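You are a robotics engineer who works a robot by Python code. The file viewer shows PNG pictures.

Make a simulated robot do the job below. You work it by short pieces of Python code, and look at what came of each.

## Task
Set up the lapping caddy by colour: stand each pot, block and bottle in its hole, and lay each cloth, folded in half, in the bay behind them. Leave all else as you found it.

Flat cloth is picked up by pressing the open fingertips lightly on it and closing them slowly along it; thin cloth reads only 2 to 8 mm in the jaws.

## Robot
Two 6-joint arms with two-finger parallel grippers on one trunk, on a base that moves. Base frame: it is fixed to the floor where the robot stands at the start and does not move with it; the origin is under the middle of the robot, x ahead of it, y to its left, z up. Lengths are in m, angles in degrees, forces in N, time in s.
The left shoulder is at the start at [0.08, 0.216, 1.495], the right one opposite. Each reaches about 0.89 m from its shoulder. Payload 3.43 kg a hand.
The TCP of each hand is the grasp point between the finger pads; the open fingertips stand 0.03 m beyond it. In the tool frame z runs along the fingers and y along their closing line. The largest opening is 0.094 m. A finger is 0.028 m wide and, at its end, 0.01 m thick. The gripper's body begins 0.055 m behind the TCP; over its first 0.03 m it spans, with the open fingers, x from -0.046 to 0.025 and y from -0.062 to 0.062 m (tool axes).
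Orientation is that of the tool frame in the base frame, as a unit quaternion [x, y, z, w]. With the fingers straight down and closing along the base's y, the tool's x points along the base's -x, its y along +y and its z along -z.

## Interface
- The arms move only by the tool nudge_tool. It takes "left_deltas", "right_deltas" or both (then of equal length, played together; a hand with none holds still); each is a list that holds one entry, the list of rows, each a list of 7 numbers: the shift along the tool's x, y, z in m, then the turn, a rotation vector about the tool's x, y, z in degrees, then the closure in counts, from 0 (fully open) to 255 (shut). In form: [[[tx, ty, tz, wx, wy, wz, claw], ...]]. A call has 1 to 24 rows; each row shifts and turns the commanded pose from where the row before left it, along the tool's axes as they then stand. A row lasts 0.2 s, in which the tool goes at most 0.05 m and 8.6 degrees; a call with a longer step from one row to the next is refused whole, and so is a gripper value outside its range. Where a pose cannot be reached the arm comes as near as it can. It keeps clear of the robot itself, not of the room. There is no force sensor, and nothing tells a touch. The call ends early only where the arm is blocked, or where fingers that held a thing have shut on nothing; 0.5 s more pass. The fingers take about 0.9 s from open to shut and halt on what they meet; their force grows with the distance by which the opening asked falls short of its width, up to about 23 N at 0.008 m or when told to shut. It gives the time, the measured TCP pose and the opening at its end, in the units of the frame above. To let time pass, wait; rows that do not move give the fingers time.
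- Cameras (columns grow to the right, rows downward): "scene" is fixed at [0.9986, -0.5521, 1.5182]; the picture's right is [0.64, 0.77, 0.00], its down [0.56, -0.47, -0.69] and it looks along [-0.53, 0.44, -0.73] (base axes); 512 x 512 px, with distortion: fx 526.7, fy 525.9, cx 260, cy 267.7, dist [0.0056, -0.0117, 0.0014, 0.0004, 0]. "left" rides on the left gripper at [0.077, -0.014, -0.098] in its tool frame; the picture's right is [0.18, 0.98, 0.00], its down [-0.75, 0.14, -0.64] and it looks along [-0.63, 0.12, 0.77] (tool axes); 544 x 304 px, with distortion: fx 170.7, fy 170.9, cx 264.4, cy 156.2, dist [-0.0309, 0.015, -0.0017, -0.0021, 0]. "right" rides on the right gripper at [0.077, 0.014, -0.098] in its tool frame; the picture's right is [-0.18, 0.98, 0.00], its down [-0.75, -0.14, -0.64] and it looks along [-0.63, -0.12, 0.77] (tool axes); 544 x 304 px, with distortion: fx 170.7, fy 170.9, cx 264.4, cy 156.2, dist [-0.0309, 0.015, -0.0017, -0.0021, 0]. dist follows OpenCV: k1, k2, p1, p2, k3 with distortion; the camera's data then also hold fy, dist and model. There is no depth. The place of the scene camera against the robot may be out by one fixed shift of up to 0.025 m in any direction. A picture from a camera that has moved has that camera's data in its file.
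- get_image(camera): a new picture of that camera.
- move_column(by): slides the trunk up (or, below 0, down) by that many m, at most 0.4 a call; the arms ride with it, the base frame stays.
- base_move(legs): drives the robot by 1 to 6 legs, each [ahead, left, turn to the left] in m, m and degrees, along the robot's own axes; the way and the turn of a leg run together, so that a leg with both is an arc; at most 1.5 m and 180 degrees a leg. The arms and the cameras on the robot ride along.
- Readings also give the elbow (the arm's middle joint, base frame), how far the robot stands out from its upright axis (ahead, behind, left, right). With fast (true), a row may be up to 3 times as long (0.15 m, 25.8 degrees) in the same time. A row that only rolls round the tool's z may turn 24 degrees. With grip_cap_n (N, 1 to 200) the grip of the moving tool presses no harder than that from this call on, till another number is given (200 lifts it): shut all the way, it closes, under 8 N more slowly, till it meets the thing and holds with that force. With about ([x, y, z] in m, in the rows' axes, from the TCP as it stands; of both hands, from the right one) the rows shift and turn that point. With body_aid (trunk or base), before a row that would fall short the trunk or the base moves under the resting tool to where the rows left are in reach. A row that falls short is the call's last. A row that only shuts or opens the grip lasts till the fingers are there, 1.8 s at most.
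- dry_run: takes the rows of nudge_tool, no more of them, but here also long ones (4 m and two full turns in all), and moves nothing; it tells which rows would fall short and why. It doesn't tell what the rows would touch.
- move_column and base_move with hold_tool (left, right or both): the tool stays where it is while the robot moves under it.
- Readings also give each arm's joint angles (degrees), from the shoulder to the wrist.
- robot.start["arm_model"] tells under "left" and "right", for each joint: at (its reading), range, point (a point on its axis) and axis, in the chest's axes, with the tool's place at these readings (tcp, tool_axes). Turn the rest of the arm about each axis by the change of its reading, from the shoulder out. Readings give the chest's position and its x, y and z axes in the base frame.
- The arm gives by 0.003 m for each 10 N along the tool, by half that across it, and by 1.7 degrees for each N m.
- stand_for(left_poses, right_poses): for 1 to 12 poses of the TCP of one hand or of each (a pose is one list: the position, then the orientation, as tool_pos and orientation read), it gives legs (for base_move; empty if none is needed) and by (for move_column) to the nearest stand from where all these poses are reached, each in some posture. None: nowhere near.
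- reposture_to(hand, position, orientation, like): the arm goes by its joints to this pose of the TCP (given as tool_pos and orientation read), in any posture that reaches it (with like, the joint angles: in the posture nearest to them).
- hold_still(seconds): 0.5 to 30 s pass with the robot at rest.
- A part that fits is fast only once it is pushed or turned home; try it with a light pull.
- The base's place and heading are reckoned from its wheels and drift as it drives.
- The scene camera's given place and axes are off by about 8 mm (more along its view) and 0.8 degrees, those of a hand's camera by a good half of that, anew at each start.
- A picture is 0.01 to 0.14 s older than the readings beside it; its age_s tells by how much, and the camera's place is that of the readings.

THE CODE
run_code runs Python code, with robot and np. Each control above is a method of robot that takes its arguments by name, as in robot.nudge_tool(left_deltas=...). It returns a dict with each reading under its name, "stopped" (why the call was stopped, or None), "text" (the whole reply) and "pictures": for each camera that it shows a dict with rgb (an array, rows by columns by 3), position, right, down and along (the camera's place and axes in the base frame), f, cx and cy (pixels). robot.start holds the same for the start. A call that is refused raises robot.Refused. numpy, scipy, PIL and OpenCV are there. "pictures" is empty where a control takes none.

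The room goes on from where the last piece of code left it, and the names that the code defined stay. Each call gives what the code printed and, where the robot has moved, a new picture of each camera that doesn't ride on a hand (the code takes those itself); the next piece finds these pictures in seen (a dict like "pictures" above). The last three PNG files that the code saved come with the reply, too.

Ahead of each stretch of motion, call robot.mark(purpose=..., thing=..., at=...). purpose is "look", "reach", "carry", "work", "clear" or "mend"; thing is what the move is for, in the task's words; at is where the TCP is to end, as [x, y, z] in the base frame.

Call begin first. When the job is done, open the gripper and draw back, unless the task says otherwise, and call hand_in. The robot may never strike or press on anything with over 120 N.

Request:
begin()

```text
The code runs in /workdir/runs/start0.
time_s: 0.0
left_tool_pos: [0.5303, 0.0401, 1.0103]
left_orientation: [0.0, 1.0, 0.0, 0.0]
left_finger_gap: 0.094
left_joint angles: [-21.3, 21.4, 0.0, 83.4, 0.0, -104.7, 21.3]
left_elbow: [0.235, 0.155, 1.171]
right_tool_pos: [0.3894, -0.3236, 1.0251]
right_orientation: [0.0, 1.0, 0.0, 0.0]
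right_finger_gap: 0.094
right_joint angles: [19.2, -2.1, 0.0, 116.9, 0.0, -114.7, -19.2]
right_elbow: [0.102, -0.223, 1.131]
trunk travel left (down, up): [-0.826, 0.014]
robot x, y, heading: [0.0017, 0.0027, 0.0]
stands out: [0.58, 0.33, 0.31, 0.39]
chest position: [0.0003, -0.0001, 1.4945]
chest axes: [[1.0, 0.0, -0.0002], [0.0, 1.0, 0.0001], [0.0002, -0.0001, 1.0]]
at 0 s; pictures: scene
```

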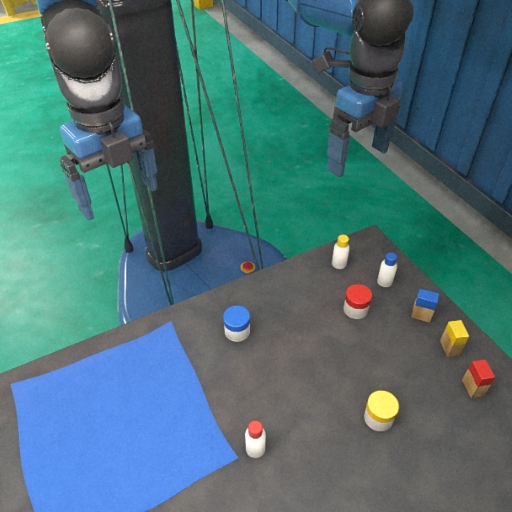

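```python
from PIL import Image
import cv2, json
print(robot.start.keys())
print(robot.start['text'])
print(robot.start['arm_model'])
def pic(cam, name=None, scale=2):
    r = robot.get_image(camera=cam)
    p = r['pictures'][cam]
    im = Image.fromarray(p['rgb'])
    im = im.resize((im.width*scale, im.height*scale), Image.LANCZOS)
    im.save((name or cam)+'.png')
    return p
pl = pic('left'); pr = pic('right'); ps = pic('scene')
for p in (pl,pr,ps):
    print({k:v for k,v in p.items() if k!='rgb'})
```

```text
dict_keys(['stopped', 'text', 'time_s', 'left_tool_pos', 'left_orientation', 'left_finger_gap', 'left_joint angles', 'left_elbow', 'right_tool_pos', 'right_orientation', 'right_finger_gap', 'right_joint angles', 'right_elbow', 'trunk travel left (down, up)', 'robot x, y, heading', 'stands out', 'chest position', 'chest axes', 'pictures', 'arm_model'])
time_s: 0.0
left_tool_pos: [0.5303, 0.0401, 1.0103]
left_orientation: [0.0, 1.0, 0.0, 0.0]
left_finger_gap: 0.094
left_joint angles: [-21.3, 21.4, 0.0, 83.4, 0.0, -104.7, 21.3]
left_elbow: [0.235, 0.155, 1.171]
right_tool_pos: [0.3894, -0.3236, 1.0251]
right_orientation: [0.0, 1.0, 0.0, 0.0]
right_finger_gap: 0.094
right_joint angles: [19.2, -2.1, 0.0, 116.9, 0.0, -114.7, -19.2]
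right_elbow: [0.102, -0.223, 1.131]
trunk travel left (down, up): [-0.826, 0.014]
robot x, y, heading: [0.0017, 0.0027, 0.0]
stands out: [0.58, 0.33, 0.31, 0.39]
chest position: [0.0003, -0.0001, 1.4945]
chest axes: [[1.0, 0.0, -0.0002], [0.0, 1.0, 0.0001], [0.0002, -0.0001, 1.0]]
{'left': {'at': [-21.29, 21.37, 0.0, 83.35, 0.03, -104.74, 21.28], 'range': [[-107.0, 107.0], [-66.0, 124.0], [0.0, 0.0], [2.0, 147.0], [-164.0, 164.0], [-115.0, 115.0], [-172.0, 172.0]], 'point': [[0.0797, 0.2157, 0.1021], [0.0797, 0.2157, 0.0002], [0.1166, 0.2013, -0.101], [0.235, 0.1552, -0.3238], [0.3353, 0.1161, -0.3337], [0.5299, 0.0403, -0.2788], [0.5299, 0.0403, -0.3488]], 'axis': [[-0.0002, 0.0001, 1.0], [-0.363, -0.9318, 0.0], [0.0, 0.0, 0.0], [-0.363, -0.9318, 0.0], [-0.9011, 0.3511, -0.2544], [-0.3631, -0.9317, 0.0004], [0.0001, 0.0004, 1.0]], 'slides': [False, False, False, False, False, False, False], 'tcp': [0.5299, 0.0402, -0.4838], 'tool_axes': [[-1.0, 0.0003, 0.0001], [0.0003, 1.0, -0.0004], [-0.0001, -0.0004, -1.0]]}, 'right': {'at': [19.23, -2.13, 0.0, 116.87, 0.0, -114.71, -19.21], 'range': [[-107.0, 107.0], [-66.0, 124.0], [0.0, 0.0], [2.0, 147.0], [-164.0, 164.0], [-115.0, 115.0], [-172.0, 172.0]], 'point': [[0.0797, -0.2155, 0.1021], [0.0797, -0.2155, 0.0002], [0.0759, -0.2142, -0.1084], [0.102, -0.2233, -0.3633], [0.2037, -0.2588, -0.3544], [0.3889, -0.3234, -0.2639], [0.3889, -0.3234, -0.3339]], 'axis': [[0.0002, -0.0001, -1.0], [-0.3294, -0.9442, 0.0], [0.0, 0.0, 0.0], [-0.3294, -0.9442, 0.0], [0.8574, -0.2992, 0.4188], [-0.3295, -0.9442, 0.0001], [0.0007, -0.0003, -1.0]], 'slides': [False, False, False, False, False, False, False], 'tcp': [0.389, -0.3235, -0.4689], 'tool_axes': [[-1.0, 0.0004, -0.0007], [0.0004, 1.0, -0.0003], [0.0007, -0.0003, -1.0]]}}
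{'position': array([0.4536, 0.0251, 1.1086]), 'right': array([-1.845e-01,  9.829e-01, -9.000e-04]), 'down': array([0.7533, 0.142 , 0.6423]), 'along': array([ 0.6314,  0.1179, -0.7665]), 'f': 170.7, 'cx': 264.4, 'cy': 156.2, 'fy': 170.9, 'dist': array([-0.0309,  0.015 , -0.0017, -0.0021,  0.    ]), 'model': 'radial', 'age_s': 0.038}
{'position': array([ 0.3125, -0.309 ,  1.1224]), 'right': array([ 1.839e-01,  9.829e-01, -2.000e-04]), 'down': array([ 0.7527, -0.1406,  0.6431]), 'along': array([ 0.6322, -0.1185, -0.7657]), 'f': 170.7, 'cx': 264.4, 'cy': 156.2, 'fy': 170.9, 'dist': array([-0.0309,  0.015 , -0.0017, -0.0021,  0.    ]), 'model': 'radial', 'age_s': 0.021}
{'position': array([ 0.9986, -0.5521,  1.5182]), 'right': array([0.6396, 0.7687, 0.    ]), 'down': array([ 0.5592, -0.4653, -0.6862]), 'along': array([-0.5275,  0.4389, -0.7274]), 'f': 526.7, 'cx': 260.0, 'cy': 267.7, 'fy': 525.9, 'dist': array([ 0.0056, -0.0117,  0.0014,  0.0004,  0.    ]), 'model': 'radial', 'age_s': 0.116}
at 0 s; pictures: left.png, right.png, scene.png
```

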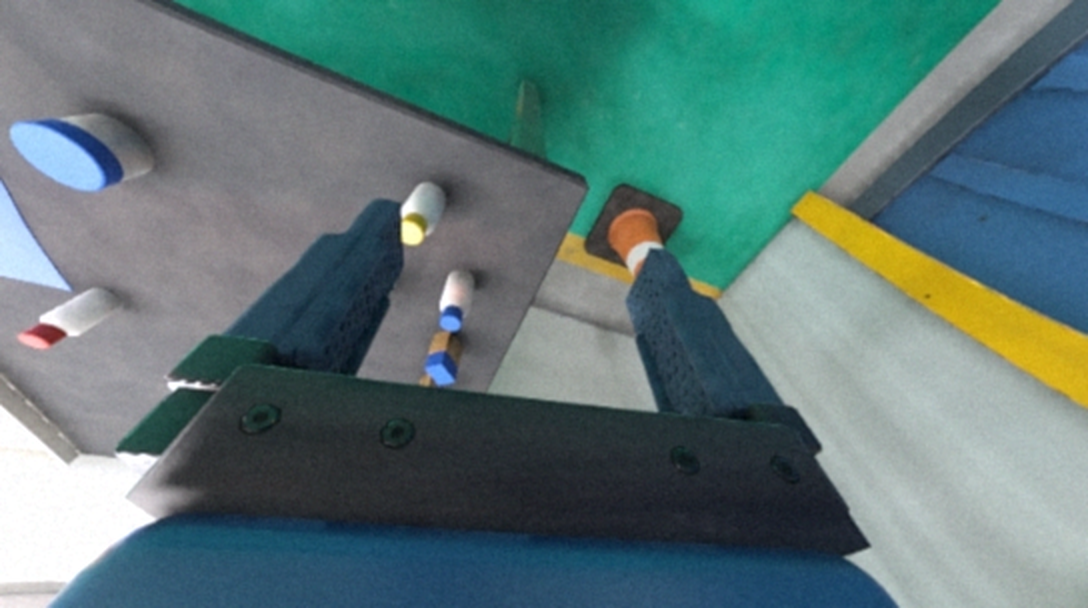

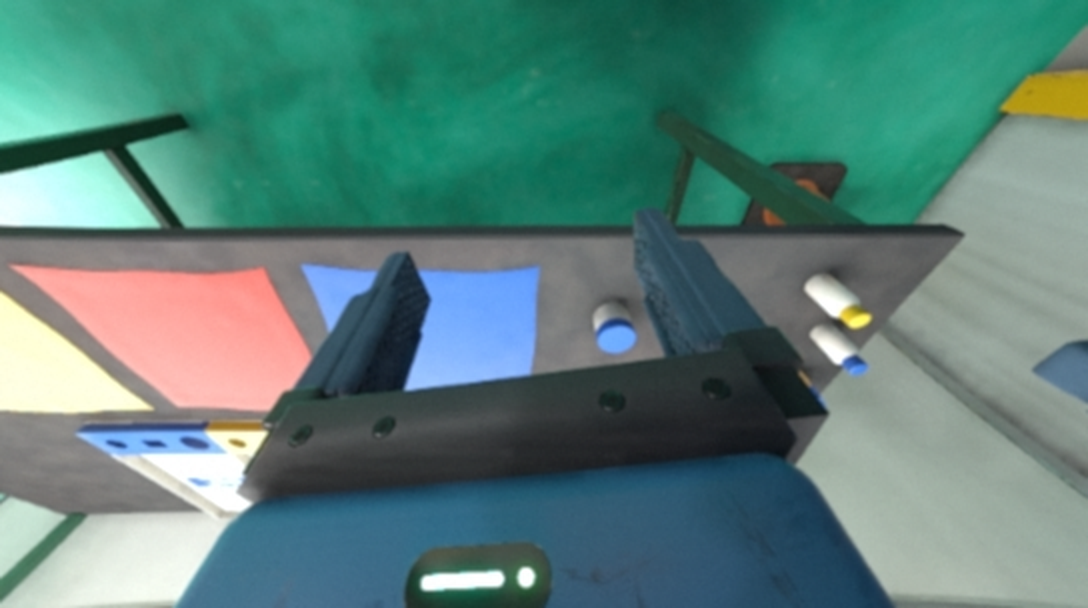

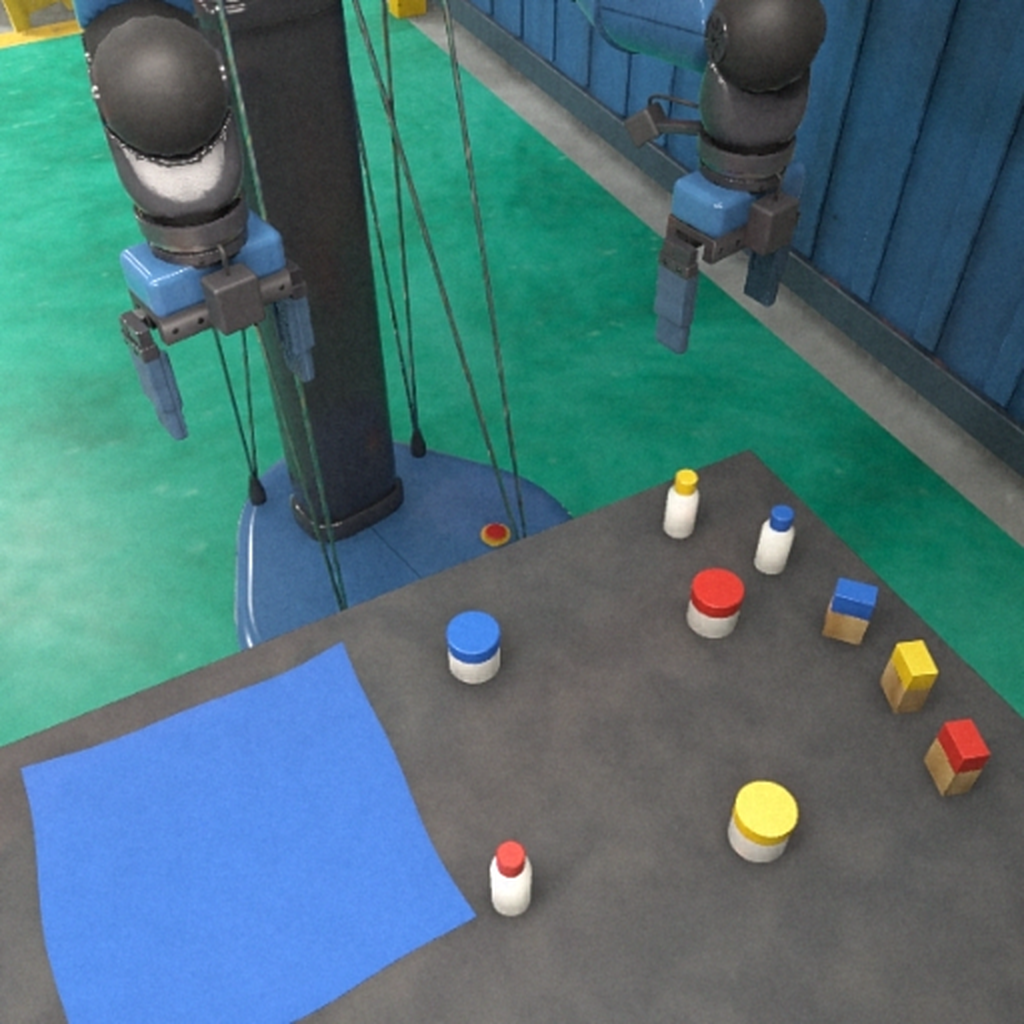

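```python
from scipy.spatial.transform import Rotation as Rot
def Kd(p):
    return np.array([[p['f'],0,p['cx']],[0,p.get('fy',p['f']),p['cy']],[0,0,1.]]), np.array(p['dist'],float)
def camR(p):
    M = np.array([p['right'],p['down'],p['along']],float).T
    u,s,vt=np.linalg.svd(M); return u@vt
def ray(p,uv):
    K,d=Kd(p)
    n=cv2.undistortPointsIter(np.array(uv,float).reshape(-1,1,2),K,d,None,None,(cv2.TERM_CRITERIA_COUNT|cv2.TERM_CRITERIA_EPS,50,1e-9)).reshape(-1,2)
    v=np.c_[n,np.ones(len(n))]@camR(p).T
    v/=np.linalg.norm(v,axis=1,keepdims=True)
    return v
def onz(p,uv,z):
    v=ray(p,uv); o=np.array(p['position'])
    t=(z-o[2])/v[:,2]
    r=o+v*t[:,None]
    return r[0] if np.ndim(uv)==1 else r
def proj(p,X):
    K,d=Kd(p); X=np.array(X,float)
    Xc=(X.reshape(-1,3)-np.array(p['position']))@camR(p)
    uv,_=cv2.projectPoints(Xc,np.zeros(3),np.zeros(3),K,d)
    uv=uv.reshape(-1,2)
    return uv[0] if X.ndim==1 else uv
def tri(obs):
    A=np.zeros((3,3));b=np.zeros(3)
    for p,uv in obs:
        v=ray(p,uv)[0];M=np.eye(3)-np.outer(v,v);A+=M;b+=M@np.array(p['position'])
    X=np.linalg.solve(A,b)
    return X,[np.round(proj(p,X)-np.array(uv),1) for p,uv in obs]
np.set_printoptions(precision=4,suppress=True,linewidth=160)
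def crop(p,box,name,scale=6,grid=10):
    x0,y0,x1,y1=box
    im=Image.fromarray(p['rgb']).crop(box).resize(((x1-x0)*scale,(y1-y0)*scale),Image.BICUBIC)
    from PIL import ImageDraw
    d=ImageDraw.Draw(im)
    if grid:
        for x in range((x0//grid+1)*grid,x1,grid):
            X=(x-x0+.5)*scale; d.line([(X,0),(X,6)],fill=(255,255,0)); 
            if x%(2*grid)==0:d.text((X-8,8),str(x),fill=(255,255,0))
        for y in range((y0//grid+1)*grid,y1,grid):
            Y=(y-y0+.5)*scale; d.line([(0,Y),(6,Y)],fill=(255,255,0));
            if y%(2*grid)==0:d.text((8,Y-5),str(y),fill=(255,255,0))
    im.save(name+'.png')
H=lambda u,v:((u+.5)/2-.5,(v+.5)/2-.5)
print('corner',tri([(ps,H(750,451)),(pl,H(586,181)),(pr,H(962,234))]))
print('blue cloth c',tri([(ps,H(342,644)),(pr,H(540,267))]))
print('blue cloth c2',tri([(ps,H(23,769)),(pr,H(302,265))]))
print('blue cloth c3',tri([(ps,H(475,916)),(pl,H(71,290))]))
print('blue pot top',tri([(ps,H(473,633)),(pl,H(58,155)),(pr,H(617,338))]))
print('yellow bottle top',tri([(ps,H(686,477)),(pl,H(412,234)),(pr,H(858,319))]))
print('blue bottle top',tri([(ps,H(782,514)),(pl,H(450,323)),(pr,H(858,368))]))
print('red bottle top',tri([(ps,H(511,853)),(pl,H(34,340))]))
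crop(pr,(0,110,160,280),'c1',6)
```

```text
corner (array([0.5483, 0.0983, 0.8171]), [array([-6.7,  5.2]), array([3.4, 4.4]), array([6.8, 0.5])])
blue cloth c (array([ 0.4984, -0.3298,  0.8291]), [array([-1.8,  0.7]), array([1.5, 0.2])])
blue cloth c2 (array([ 0.4491, -0.5707,  0.8305]), [array([2.2, 0.3]), array([-1.8, -0.1])])
blue cloth c3 (array([ 0.7443, -0.3876,  0.83  ]), [array([-4.3, -1.1]), array([4.2, 1.8])])
blue pot top (array([ 0.5782, -0.2614,  0.8677]), [array([-5.3,  0.1]), array([7.8, 2.5]), array([1.7, 1.4])])
yellow bottle top (array([ 0.5806, -0.0312,  0.8871]), [array([-5.6,  4.5]), array([3.6, 1.2]), array([5.5, 2.7])])
blue bottle top (array([ 0.6618, -0.0003,  0.8857]), [array([-5.7,  4.4]), array([3.6, 0.7]), array([3.4, 3. ])])
red bottle top (array([ 0.7489, -0.3601,  0.892 ]), [array([-4.7, -1.1]), array([5.4, 1.9])])
at 0 s; pictures: c1.png
```

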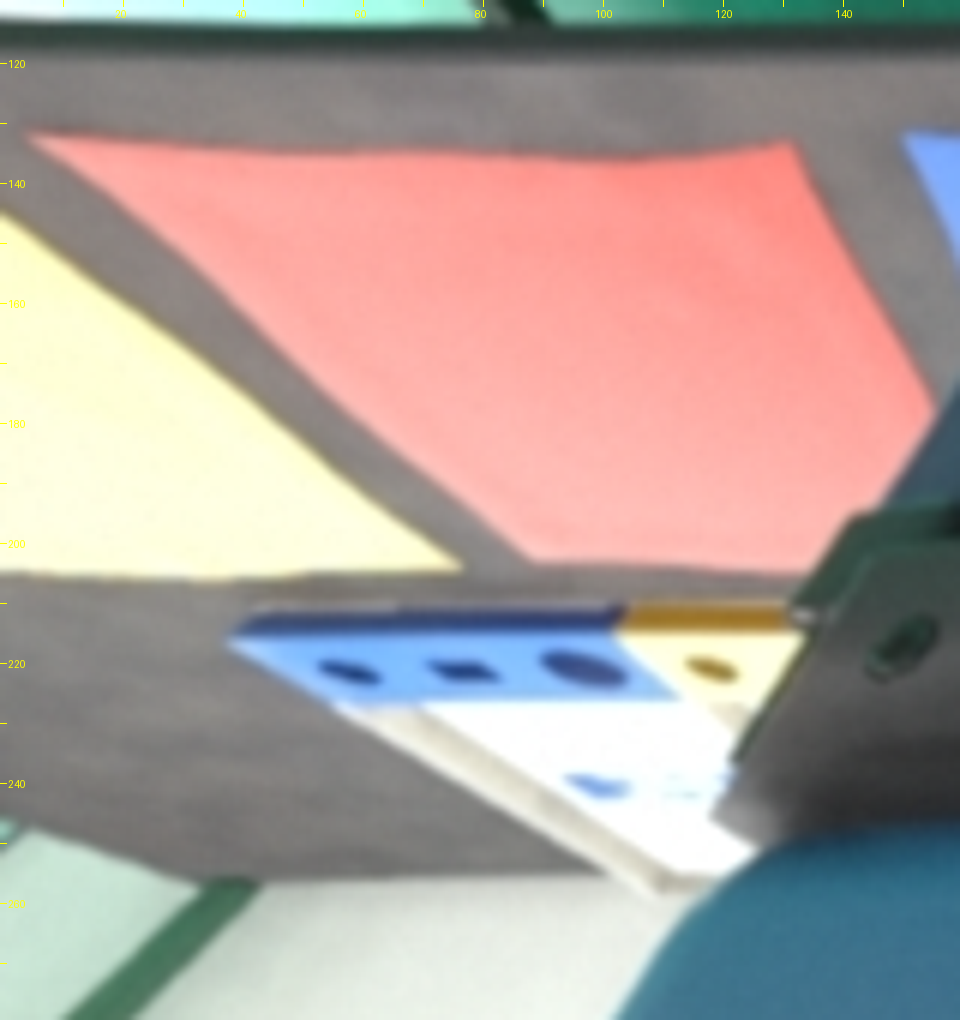

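```python
from PIL import ImageDraw
def ortho(p,z,xr,yr,res=0.002,name=None,grid=0.1,draw=True):
    # picture: up = +x, left = +y
    xs=np.arange(xr[1],xr[0],-res); ys=np.arange(yr[1],yr[0],-res)
    XX,YY=np.meshgrid(xs,ys,indexing='ij')
    P=np.c_[XX.ravel(),YY.ravel(),np.full(XX.size,z)]
    Xc=(P-np.array(p['position']))@camR(p)
    K,d=Kd(p)
    zz=np.maximum(Xc[:,2],1e-3); a=Xc[:,0]/zz;b=Xc[:,1]/zz; r2=a*a+b*b
    rad=1+d[0]*r2+d[1]*r2*r2
    u=(a*rad+2*d[2]*a*b+d[3]*(r2+2*a*a))*K[0,0]+K[0,2]
    v=(b*rad+d[2]*(r2+2*b*b)+2*d[3]*a*b)*K[1,1]+K[1,2]
    bad=(Xc[:,2]<0.01)|(r2>6); u[bad]=-10
    out=cv2.remap(p['rgb'],u.reshape(XX.shape).astype('f4'),v.reshape(XX.shape).astype('f4'),cv2.INTER_CUBIC)
    im=Image.fromarray(out)
    if draw:
        dr=ImageDraw.Draw(im)
        for x in np.arange(np.ceil(xr[0]/grid)*grid,xr[1],grid):
            Y=(xr[1]-x)/res; dr.text((2,Y-5),'%.2f'%x,fill=(255,0,255))
            for y in np.arange(np.ceil(yr[0]/grid)*grid,yr[1],grid):
                X=(yr[1]-y)/res; dr.line([(X-3,Y),(X+3,Y)],fill=(255,0,255)); dr.line([(X,Y-3),(X,Y+3)],fill=(255,0,255))
        for y in np.arange(np.ceil(yr[0]/grid)*grid,yr[1],grid):
            X=(yr[1]-y)/res; dr.text((X-12,2),'%.2f'%y,fill=(255,0,255))
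    if name: im.save(name+'.png')
    return im
print('corner',tri([(pl,H(586,181)),(pr,H(962,234))]))
print('blue pot top',tri([(pl,H(58,155)),(pr,H(617,338))]))
print('yellow bottle top',tri([(pl,H(412,234)),(pr,H(858,319))]))
print('blue bottle top',tri([(pl,H(450,323)),(pr,H(858,368))]))
ortho(pr,0.83,(0.2,1.3),(-1.5,0.3),0.0015,'o1')
ortho(pl,0.83,(0.2,1.3),(-1.5,0.3),0.0015,'o2')
ortho(ps,0.83,(0.2,1.3),(-1.5,0.3),0.0015,'o3')
```

```text
corner (array([0.5454, 0.0905, 0.8131]), [array([-0.7,  1.1]), array([ 0.9, -1. ])])
blue pot top (array([ 0.5744, -0.2652,  0.8689]), [array([ 0.7, -1.1]), array([-0.1,  0.8])])
yellow bottle top (array([ 0.5809, -0.037 ,  0.8809]), [array([ 0.6, -1.3]), array([-0.3,  1.1])])
blue bottle top (array([ 0.6599, -0.0059,  0.8824]), [array([ 0.8, -1.8]), array([-0.1,  1.6])])
at 0 s; pictures: o1.png, o2.png, o3.png
```

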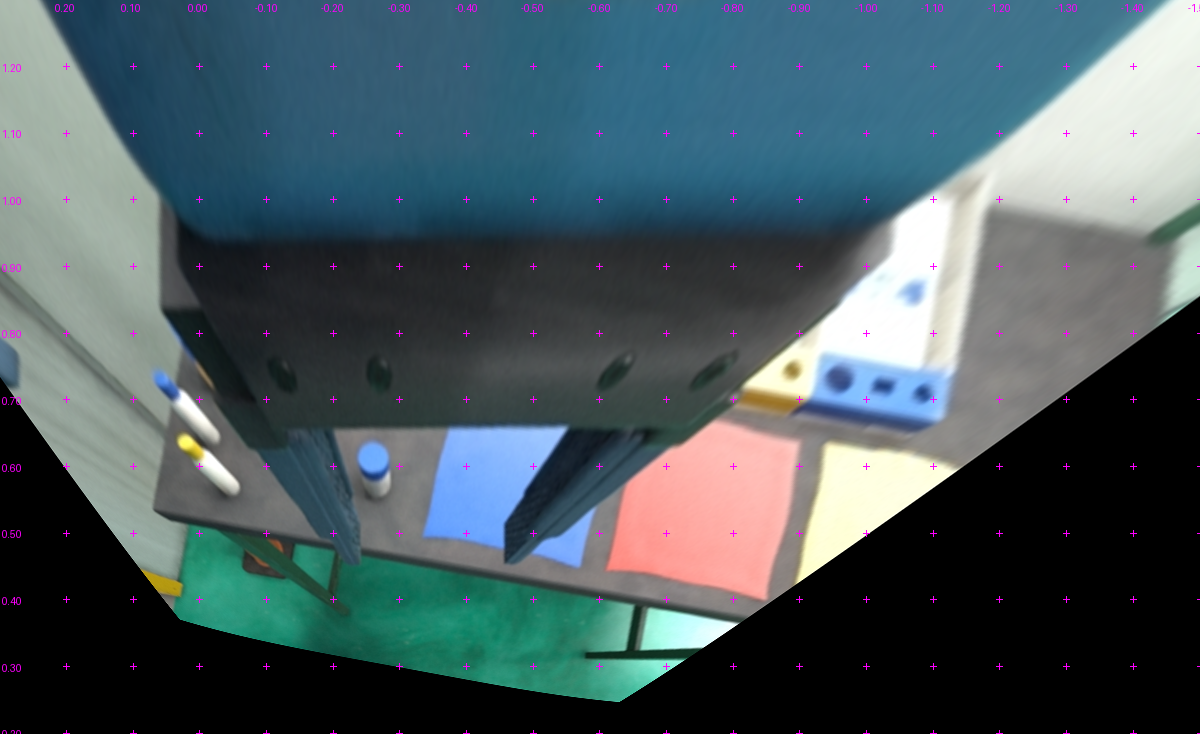

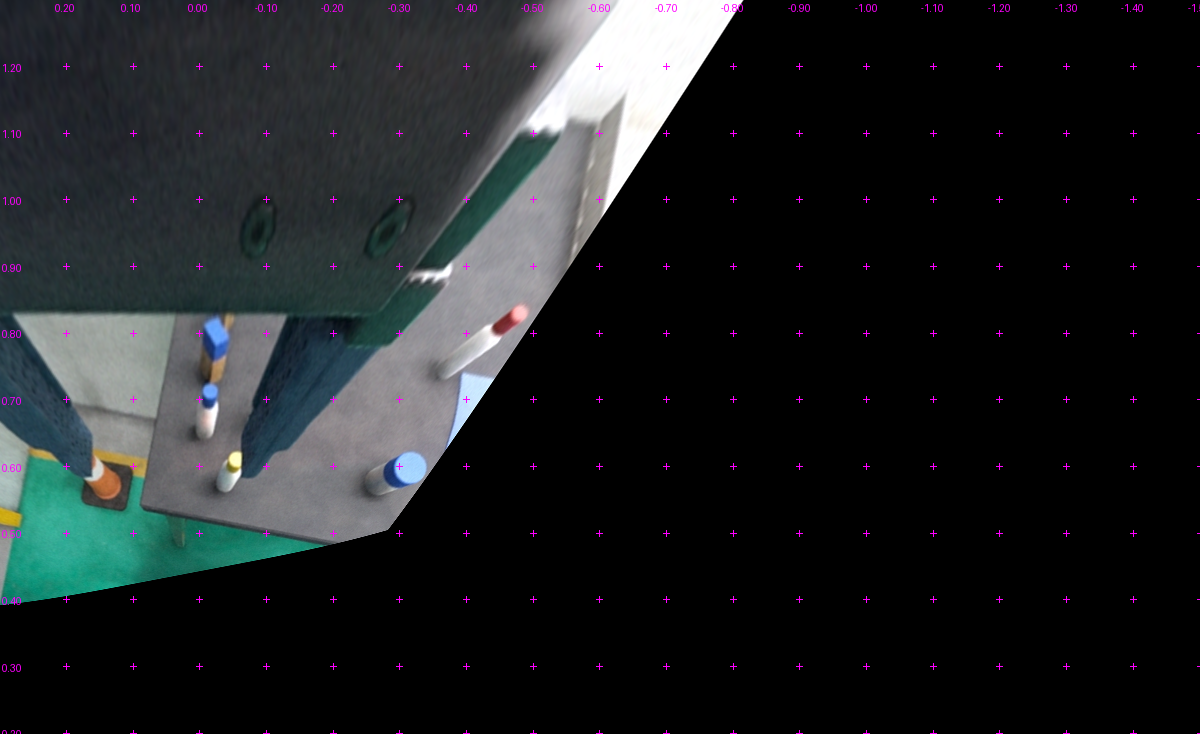

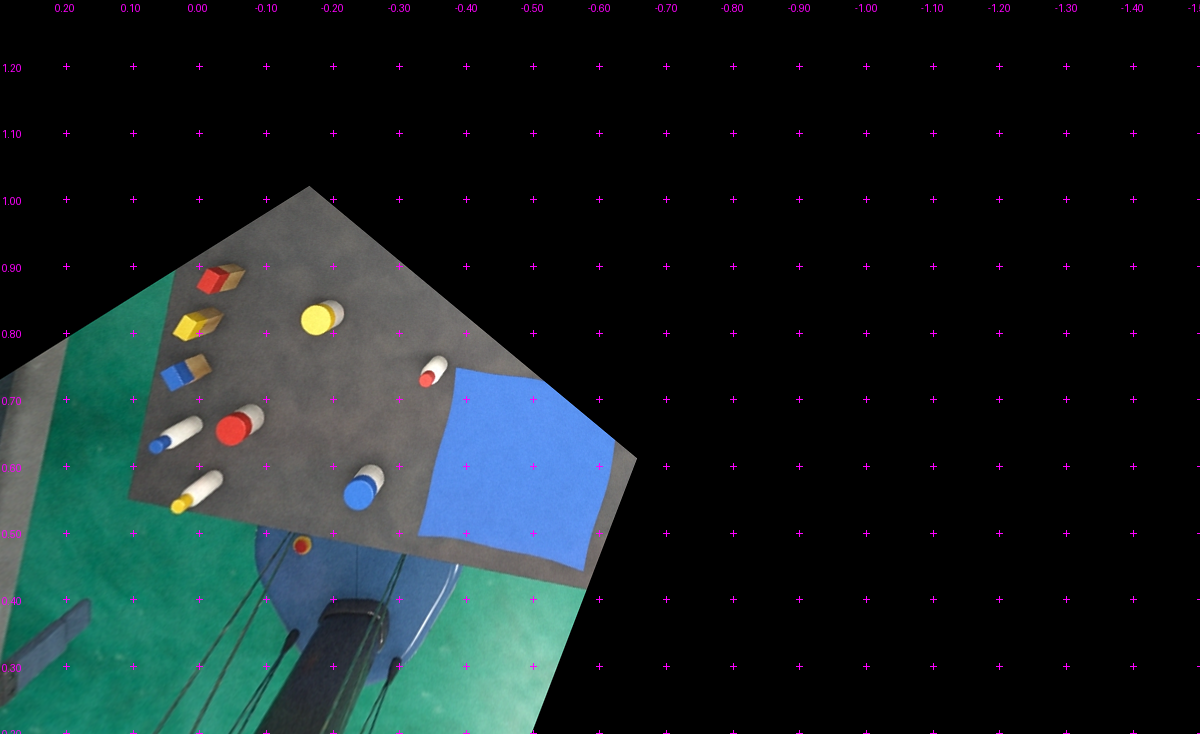

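```python
crop(ps,(90,0,300,170),'c1',5)
crop(ps,(100,160,310,340),'c2',5)
crop(ps,(310,220,512,440),'c3',5)
```

```text
at 0 s; pictures: c1.png, c2.png, c3.png
```

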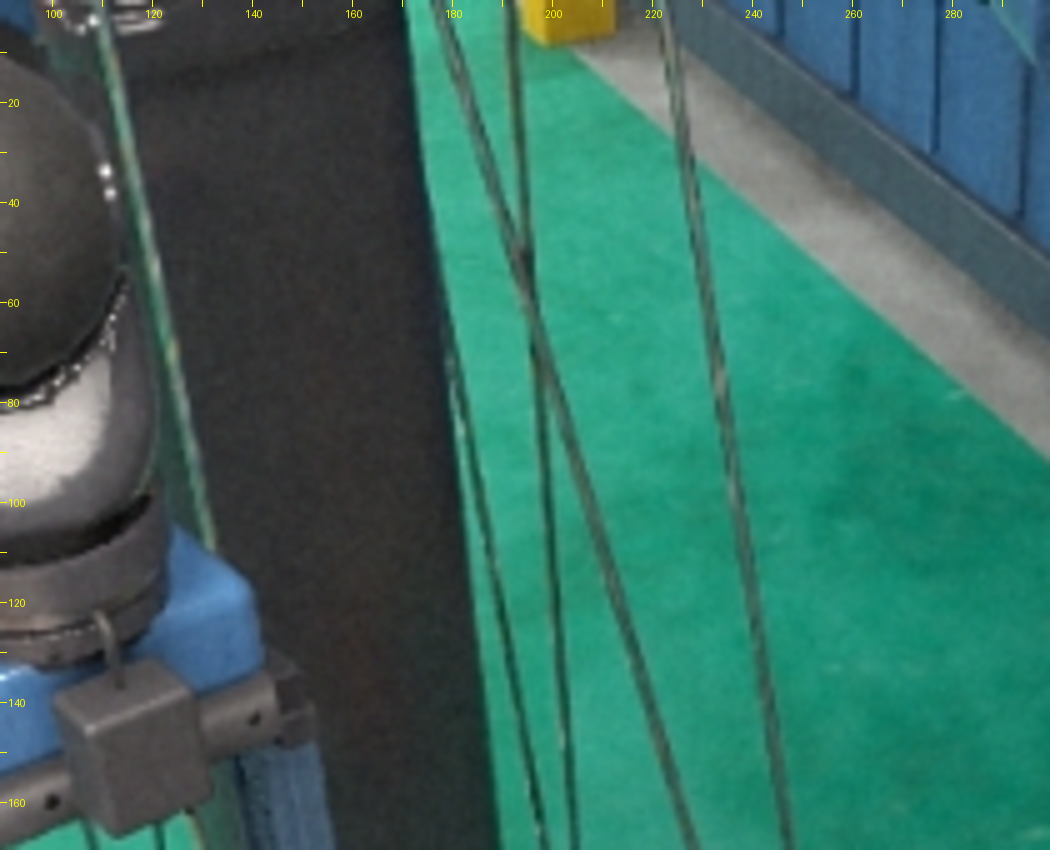

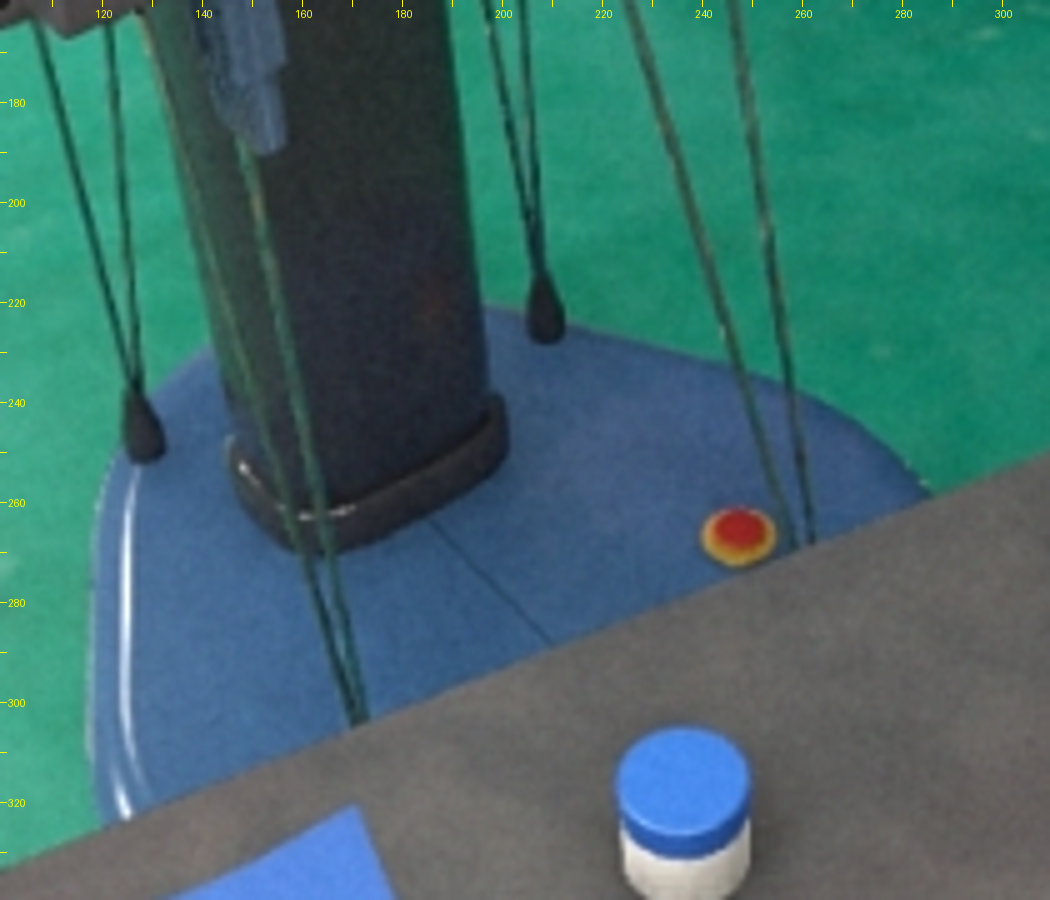

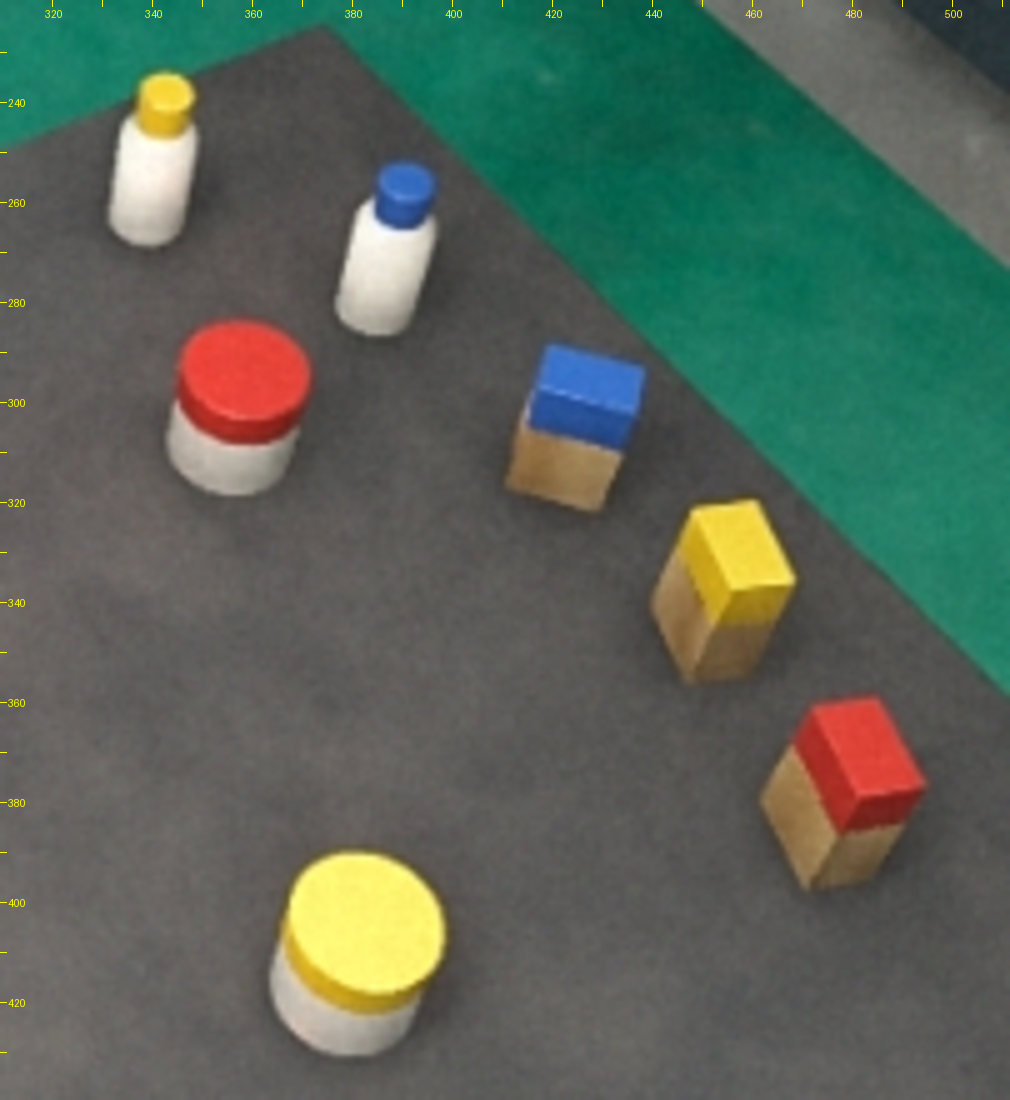

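```python
o=np.array(ps['position']); Mi=np.diag([1,-1,1.])
def plane(uv1,uv2,mir=False):
    v=ray(ps,[uv1,uv2]); n=np.cross(v[0],v[1]); n/=np.linalg.norm(n); oo=o
    if mir: n=Mi@n; oo=Mi@o
    return n,n@oo
def line_at(pa,pb,z):
    return np.linalg.solve(np.array([pa[0],pb[0],[0,0,1]]),[pa[1],pb[1],z])
RA=((110,5),(172.5,304)); RB=((129,163),(170,304)); LA=((222,0),(261.5,268)); LB=((176.5,0),(258,269))
for nm,(r,l) in {'RA-LB':(RA,LB),'RB-LA':(RB,LA),'RA-LA':(RA,LA),'RB-LB':(RB,LB)}.items():
    print(nm,[line_at(plane(*l),plane(*r,mir=True),z) for z in (0.3,0.8,1.2)])
def symtri(l,r):
    A=np.zeros((3,3));b=np.zeros(3)
    for v,oo in ((ray(ps,l)[0],o),(Mi@ray(ps,r)[0],Mi@o)):
        M=np.eye(3)-np.outer(v,v);A+=M;b+=M@oo
    return np.linalg.solve(A,b)
print('rear anchor',symtri((208.5,225),(128.5,249)))
for uv in [(186,264),(210,289)]:
    v=ray(ps,uv)[0]; print('centre line',o+v*(-o[1]/v[1]))
v=ray(ps,(184,252))[0]; print('col front',o+v*(-o[1]/v[1]))
print(onz(ps,[(160,268),(198,254),(145,250)],0.28))
```

```text
RA-LB [array([0.1542, 0.1545, 0.3   ]), array([0.0315, 0.1055, 0.8   ]), array([-0.0667,  0.0663,  1.2   ])]
RB-LA [array([0.1607, 0.1581, 0.3   ]), array([0.0727, 0.1552, 0.8   ]), array([0.0023, 0.153 , 1.2   ])]
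RA-LA [array([0.1612, 0.1577, 0.3   ]), array([0.1004, 0.1367, 0.8   ]), array([0.0518, 0.1199, 1.2   ])]
RB-LB [array([0.153 , 0.1552, 0.3   ]), array([-0.0066,  0.125 ,  0.8   ]), array([-0.1342,  0.1009,  1.2   ])]
rear anchor [-0.103   0.1341  0.389 ]
centre line [-0.0279  0.      0.3244]
centre line [0.099  0.     0.3169]
col front [-0.0293  0.      0.3765]
[[-0.105  -0.0541  0.28  ]
 [-0.0788  0.077   0.28  ]
 [-0.2075 -0.048   0.28  ]]
at 0 s; pictures: none, as the robot has not moved
```

```python
import time
print('leg foot',tri([(pl,H(527,82)),(pr,H(662,118))]), onz(pl,H(527,82),0),onz(pr,H(662,118),0))
print('right leg foot',onz(pr,H(185,120),0))
print('base outline',onz(ps,[(118,290),(118,310),(121,325),(121,255),(140,230),(200,221),(250,233),(270,243),(286,258)],0.27))
crop(pr,(290,40,490,140),'c1',5)
crop(pr,(0,40,200,140),'c2',5)
crop(pl,(180,20,380,160),'c3',5)
```

```text
leg foot (array([0.5698, 0.0358, 0.0134]), [array([-0.9,  1.4]), array([ 0.6, -1.5])]) [0.5638 0.0394 0.    ] [0.5804 0.0367 0.    ]
right leg foot [ 0.3315 -1.3375  0.    ]
base outline [[-0.1173 -0.2023  0.27  ]
 [-0.0462 -0.2421  0.27  ]
 [ 0.0098 -0.2635  0.27  ]
 [-0.248  -0.1178  0.27  ]
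 [-0.3144 -0.0053  0.27  ]
 [-0.2189  0.1833  0.27  ]
 [-0.0564  0.2805  0.27  ]
 [ 0.0262  0.3014  0.27  ]
 [ 0.1146  0.2956  0.27  ]]
at 0 s; pictures: c1.png, c2.png, c3.png
```

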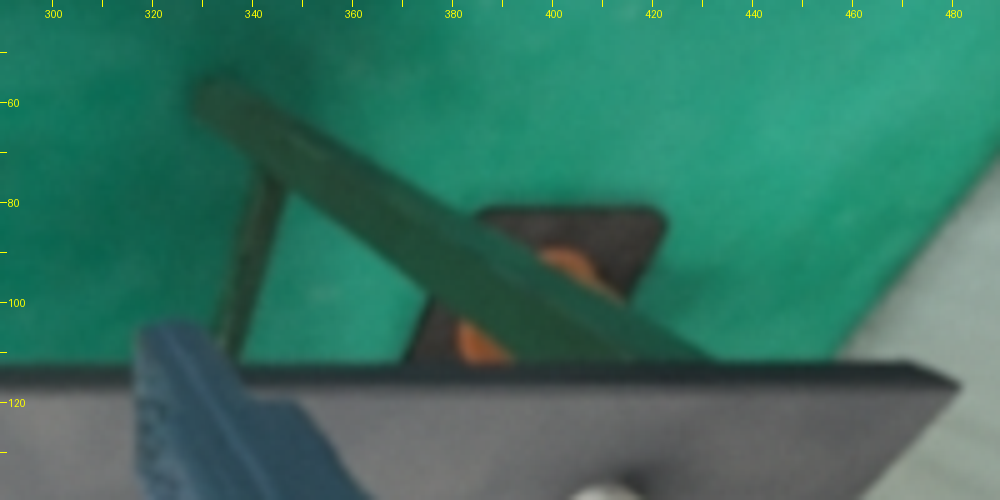

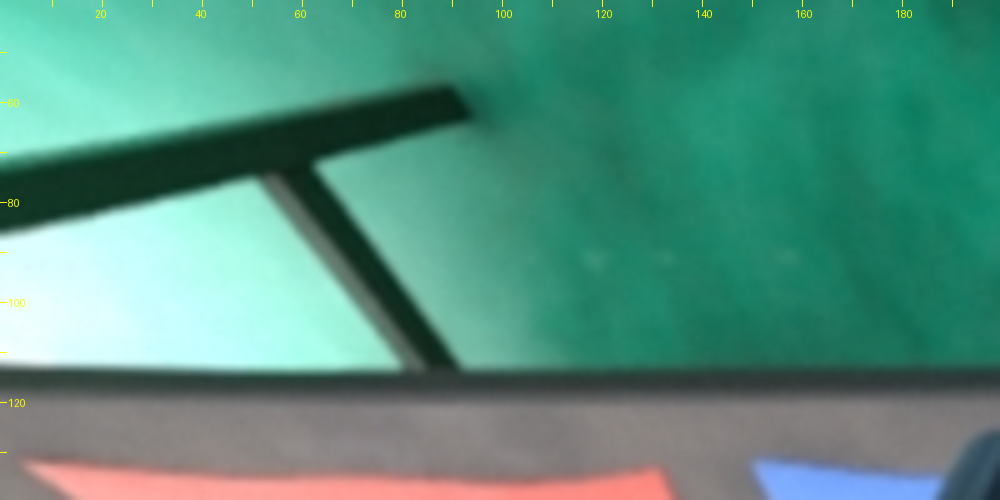

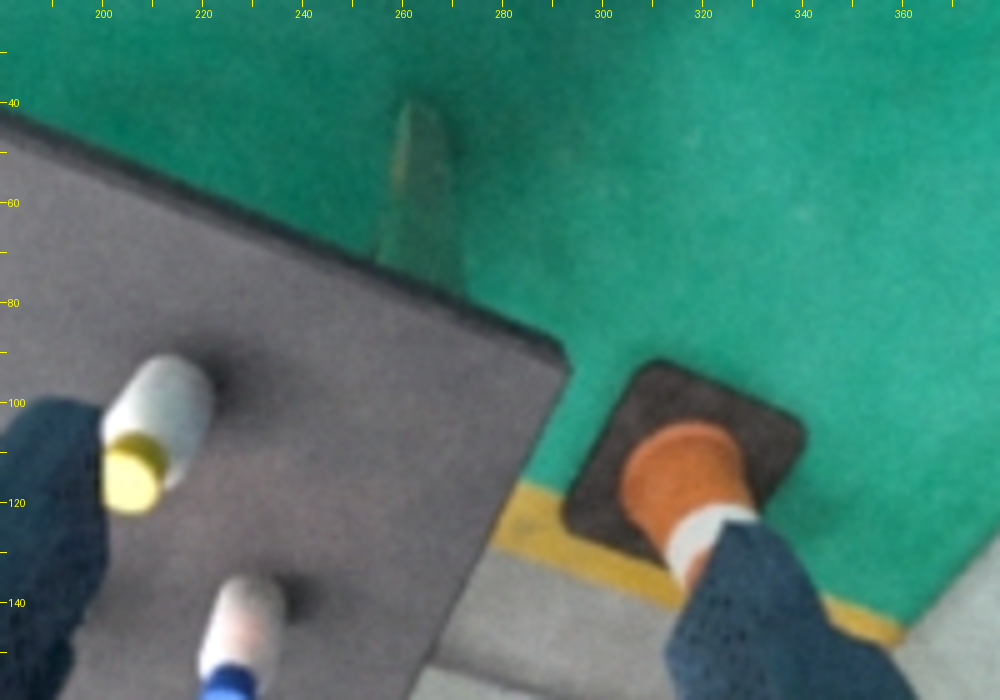

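```python
for z in (0.815,0.82,0.825):
    a=onz(pr,[(40,119),(200,118.3),(300,118),(400,117.7),(481,117.3)],z); b=onz(pl,[(185,45),(240,70),(293,94),(278,128)],z)
    print(z,a[:,:2].round(3).tolist(),b[:,:2].round(3).tolist(), np.degrees(np.arctan2(*(a[-1]-a[0])[:2])), np.degrees(np.arctan2(*(b[2]-b[0])[:2])))
ST={k:v for k,v in robot.start.items() if k not in('pictures','arm_model','text')}
def upd(r):
    for k,v in r.items():
        if k not in('pictures','text'): ST[k]=v
    return r
def pose(h):
    return np.array(ST[h+'_tool_pos'],float), Rot.from_quat(ST[h+'_orientation'])
LOG=[]   # pictures with readings
def snap(cam,name=None,scale=2,tag=''):
    r=robot.get_image(camera=cam); p=r['pictures'][cam]; p=dict(p); p['cam']=cam; p['st']=dict(ST); p['tag']=tag; p['id']=len(LOG); LOG.append(p)
    if name is not False:
        im=Image.fromarray(p['rgb']); im.resize((im.width*scale,im.height*scale),Image.LANCZOS).save((name or cam)+'.png')
    return p
for c,p in (('left',pl),('right',pr),('scene',ps)):
    p['cam']=c;p['st']=dict(ST);p['tag']='start';p['id']=len(LOG);LOG.append(p)
r=robot.get_image(camera='left'); print(r.keys(), r['text'])
```

```text
0.815 [[0.39, -0.778], [0.446, -0.464], [0.482, -0.269], [0.518, -0.07], [0.548, 0.089]] [[0.509, -0.083], [0.528, -0.0], [0.549, 0.093], [0.619, 0.083]] 10.278572896358716 12.840346293979668
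0.82 [[0.389, -0.77], [0.444, -0.462], [0.479, -0.27], [0.514, -0.074], [0.544, 0.083]] [[0.508, -0.081], [0.527, 0.0], [0.547, 0.092], [0.616, 0.082]] 10.278572896358714 12.840346293979666
0.825 [[0.388, -0.763], [0.442, -0.459], [0.477, -0.27], [0.511, -0.078], [0.54, 0.076]] [[0.507, -0.079], [0.525, 0.001], [0.546, 0.091], [0.614, 0.081]] 10.27857289635871 12.840346293979668
dict_keys(['stopped', 'text', 'taken', 'pictures']) taken
at 0 s; pictures: none, as the robot has not moved
```

```python
TH=np.radians(-10.8)
N=np.array([np.cos(TH),np.sin(TH),0]); U=np.array([np.sin(TH),-np.cos(TH),0]); C0=np.array([0.546,0.09,0]); Z=np.array([0,0,1.])
def W(s,d,z=0): return C0+s*U+d*N+z*Z
def SD(X):
    X=np.array(X,float); return np.stack([(X-C0)@U,(X-C0)@N,X[...,2]],-1)
def leg_to(xy,hd):
    x,y,h=ST['robot x, y, heading']; th=np.radians(hd-h)
    a=np.radians(h)+th/2; D=np.array(xy[:2])-[x,y]
    v=np.array([[np.cos(a),np.sin(a)],[-np.sin(a),np.cos(a)]])@D/np.sinc(th/2/np.pi)
    return [float(v[0]),float(v[1]),float(hd-h)]
def show(keys=None):
    for h in('left','right'):
        p,R=pose(h); print(h,'sdz',SD(p),'gap',ST[h+'_finger_gap'],'q',ST[h+'_joint angles'],'elb',SD(ST[h+'_elbow']))
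    x,y,hd=ST['robot x, y, heading']; print('t',ST['time_s'],'base',SD([x,y,0])[:2],hd,'chest',ST['chest position'],'out',ST['stands out'],'stopped',ST.get('stopped'))
lg=leg_to(W(0.38,-0.20),-10.8); print(lg)
robot.mark(purpose='reach',thing='red bottle',at=W(0.40,0.283,0.89).tolist())
r=upd(robot.base_move(legs=[lg])); print(r['text']); show()
pl=snap('left');pr=snap('right');ps=snap('scene',False)
```

```text
[0.29923797695648596, -0.22168421403145303, -10.8]
time_s: 3.8
left_tool_pos: [0.8058, -0.3156, 1.01]
left_orientation: [0.101, 0.995, 0.0, -0.001]
left_finger_gap: 0.094
left_joint angles: [-21.3, 21.4, 0.0, 83.4, 0.0, -104.7, 21.3]
left_elbow: [0.539, -0.143, 1.171]
right_tool_pos: [0.5947, -0.6435, 1.0247]
right_orientation: [0.101, 0.995, 0.0, 0.0]
right_finger_gap: 0.094
right_joint angles: [19.2, -2.1, 0.0, 116.9, 0.0, -114.7, -19.2]
right_elbow: [0.333, -0.487, 1.131]
trunk travel left (down, up): [-0.826, 0.014]
robot x, y, heading: [0.2747, -0.2481, -11.4]
stands out: [0.58, 0.38, 0.37, 0.39]
chest position: [0.2788, -0.2486, 1.4945]
chest axes: [[0.9795, -0.2013, -0.0008], [0.2013, 0.9795, 0.0007], [0.0006, -0.0008, 1.0]]
left sdz [0.3497 0.3312 1.01  ] gap 0.094 q [-21.3, 21.4, 0.0, 83.4, 0.0, -104.7, 21.3] elb [0.2302 0.0368 1.171 ]
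right sdz [0.7114 0.1853 1.0247] gap 0.094 q [19.2, -2.1, 0.0, 116.9, 0.0, -114.7, -19.2] elb [ 0.6067 -0.1011  1.131 ]
t 3.8 base [ 0.3829 -0.2031] -11.4 chest [0.2788, -0.2486, 1.4945] out [0.58, 0.38, 0.37, 0.39] stopped None
at 4 s; pictures: scene, left.png, right.png
```

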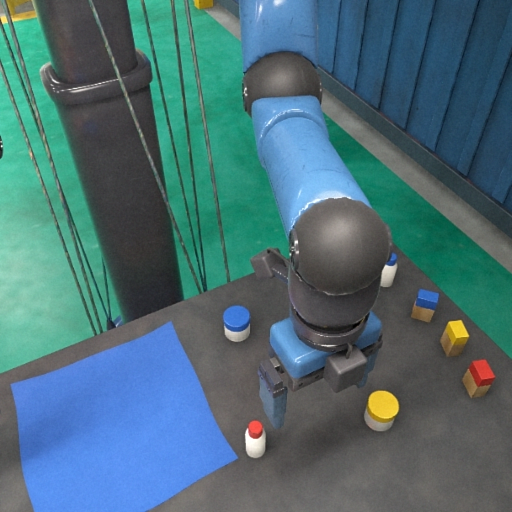

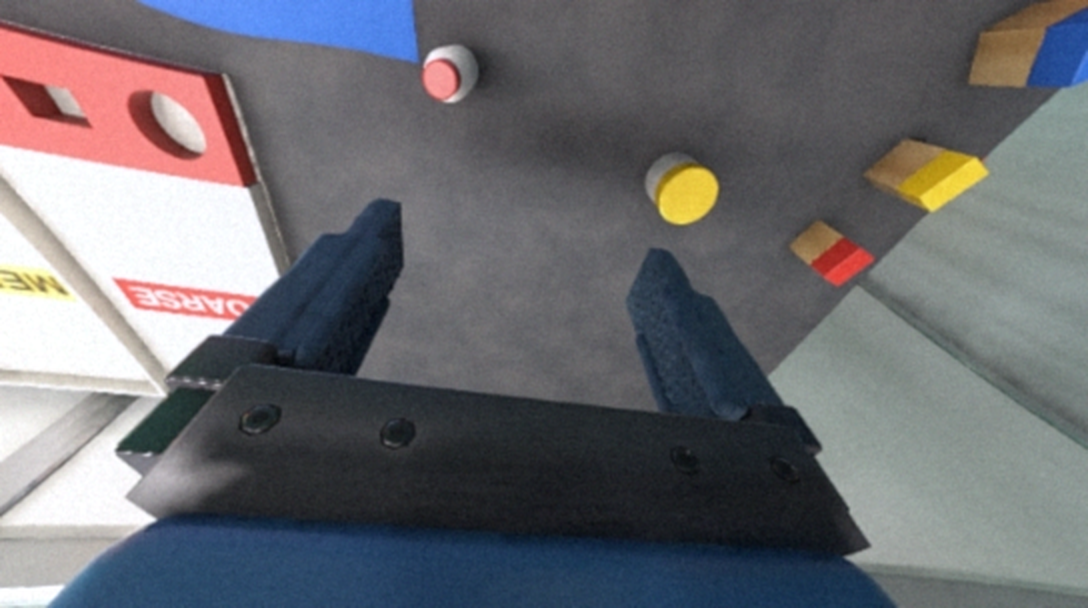

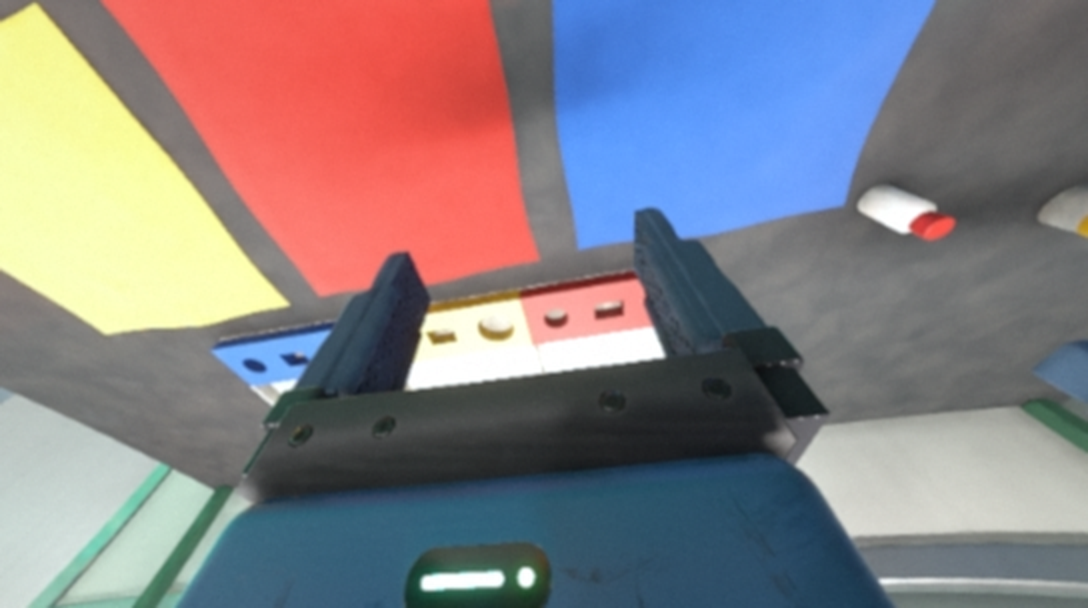

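```python
def sample(p,P):
    sh=P.shape[:-1]
    Xc=(P.reshape(-1,3)-np.array(p['position']))@camR(p)
    K,d=Kd(p)
    zz=np.maximum(Xc[:,2],1e-3); a=Xc[:,0]/zz;b=Xc[:,1]/zz; r2=a*a+b*b
    rad=1+d[0]*r2+d[1]*r2*r2
    u=(a*rad+2*d[2]*a*b+d[3]*(r2+2*a*a))*K[0,0]+K[0,2]
    v=(b*rad+d[2]*(r2+2*b*b)+2*d[3]*a*b)*K[1,1]+K[1,2]
    u[(Xc[:,2]<0.01)|(r2>6)]=-10
    return cv2.remap(p['rgb'],u.reshape(sh).astype('f4'),v.reshape(sh).astype('f4'),cv2.INTER_CUBIC)
def osd(p,z,sr,dr,res=0.001,name=None,grid=0.05,draw=True):
    ss=np.arange(sr[0],sr[1],res); ds=np.arange(dr[1],dr[0],-res)
    DD,SS=np.meshgrid(ds,ss,indexing='ij')
    P=C0+SS[...,None]*U+DD[...,None]*N+z*Z
    im=Image.fromarray(sample(p,P))
    if draw:
        g=ImageDraw.Draw(im); col=(255,0,255)
        for d in np.arange(np.ceil(dr[0]/grid)*grid,dr[1],grid):
            Y=(dr[1]-d)/res; g.text((2,Y-5),'%.2f'%d,fill=col)
            for s in np.arange(np.ceil(sr[0]/grid)*grid,sr[1],grid):
                X=(s-sr[0])/res; g.line([(X-2,Y),(X+2,Y)],fill=col); g.line([(X,Y-2),(X,Y+2)],fill=col)
        for s in np.arange(np.ceil(sr[0]/grid)*grid,sr[1],grid):
            g.text(((s-sr[0])/res-10,2),'%.2f'%s,fill=col)
    if name: im.save(name+'.png')
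    return im
osd(pl,0.82,(0,1.3),(-0.05,0.8),0.001,'o1'); osd(pr,0.82,(0,1.3),(-0.05,0.8),0.001,'o2')
crop(pl,(0,0,160,210),'c1',5)
```

```text
at 4 s; pictures: o1.png, o2.png, c1.png
```

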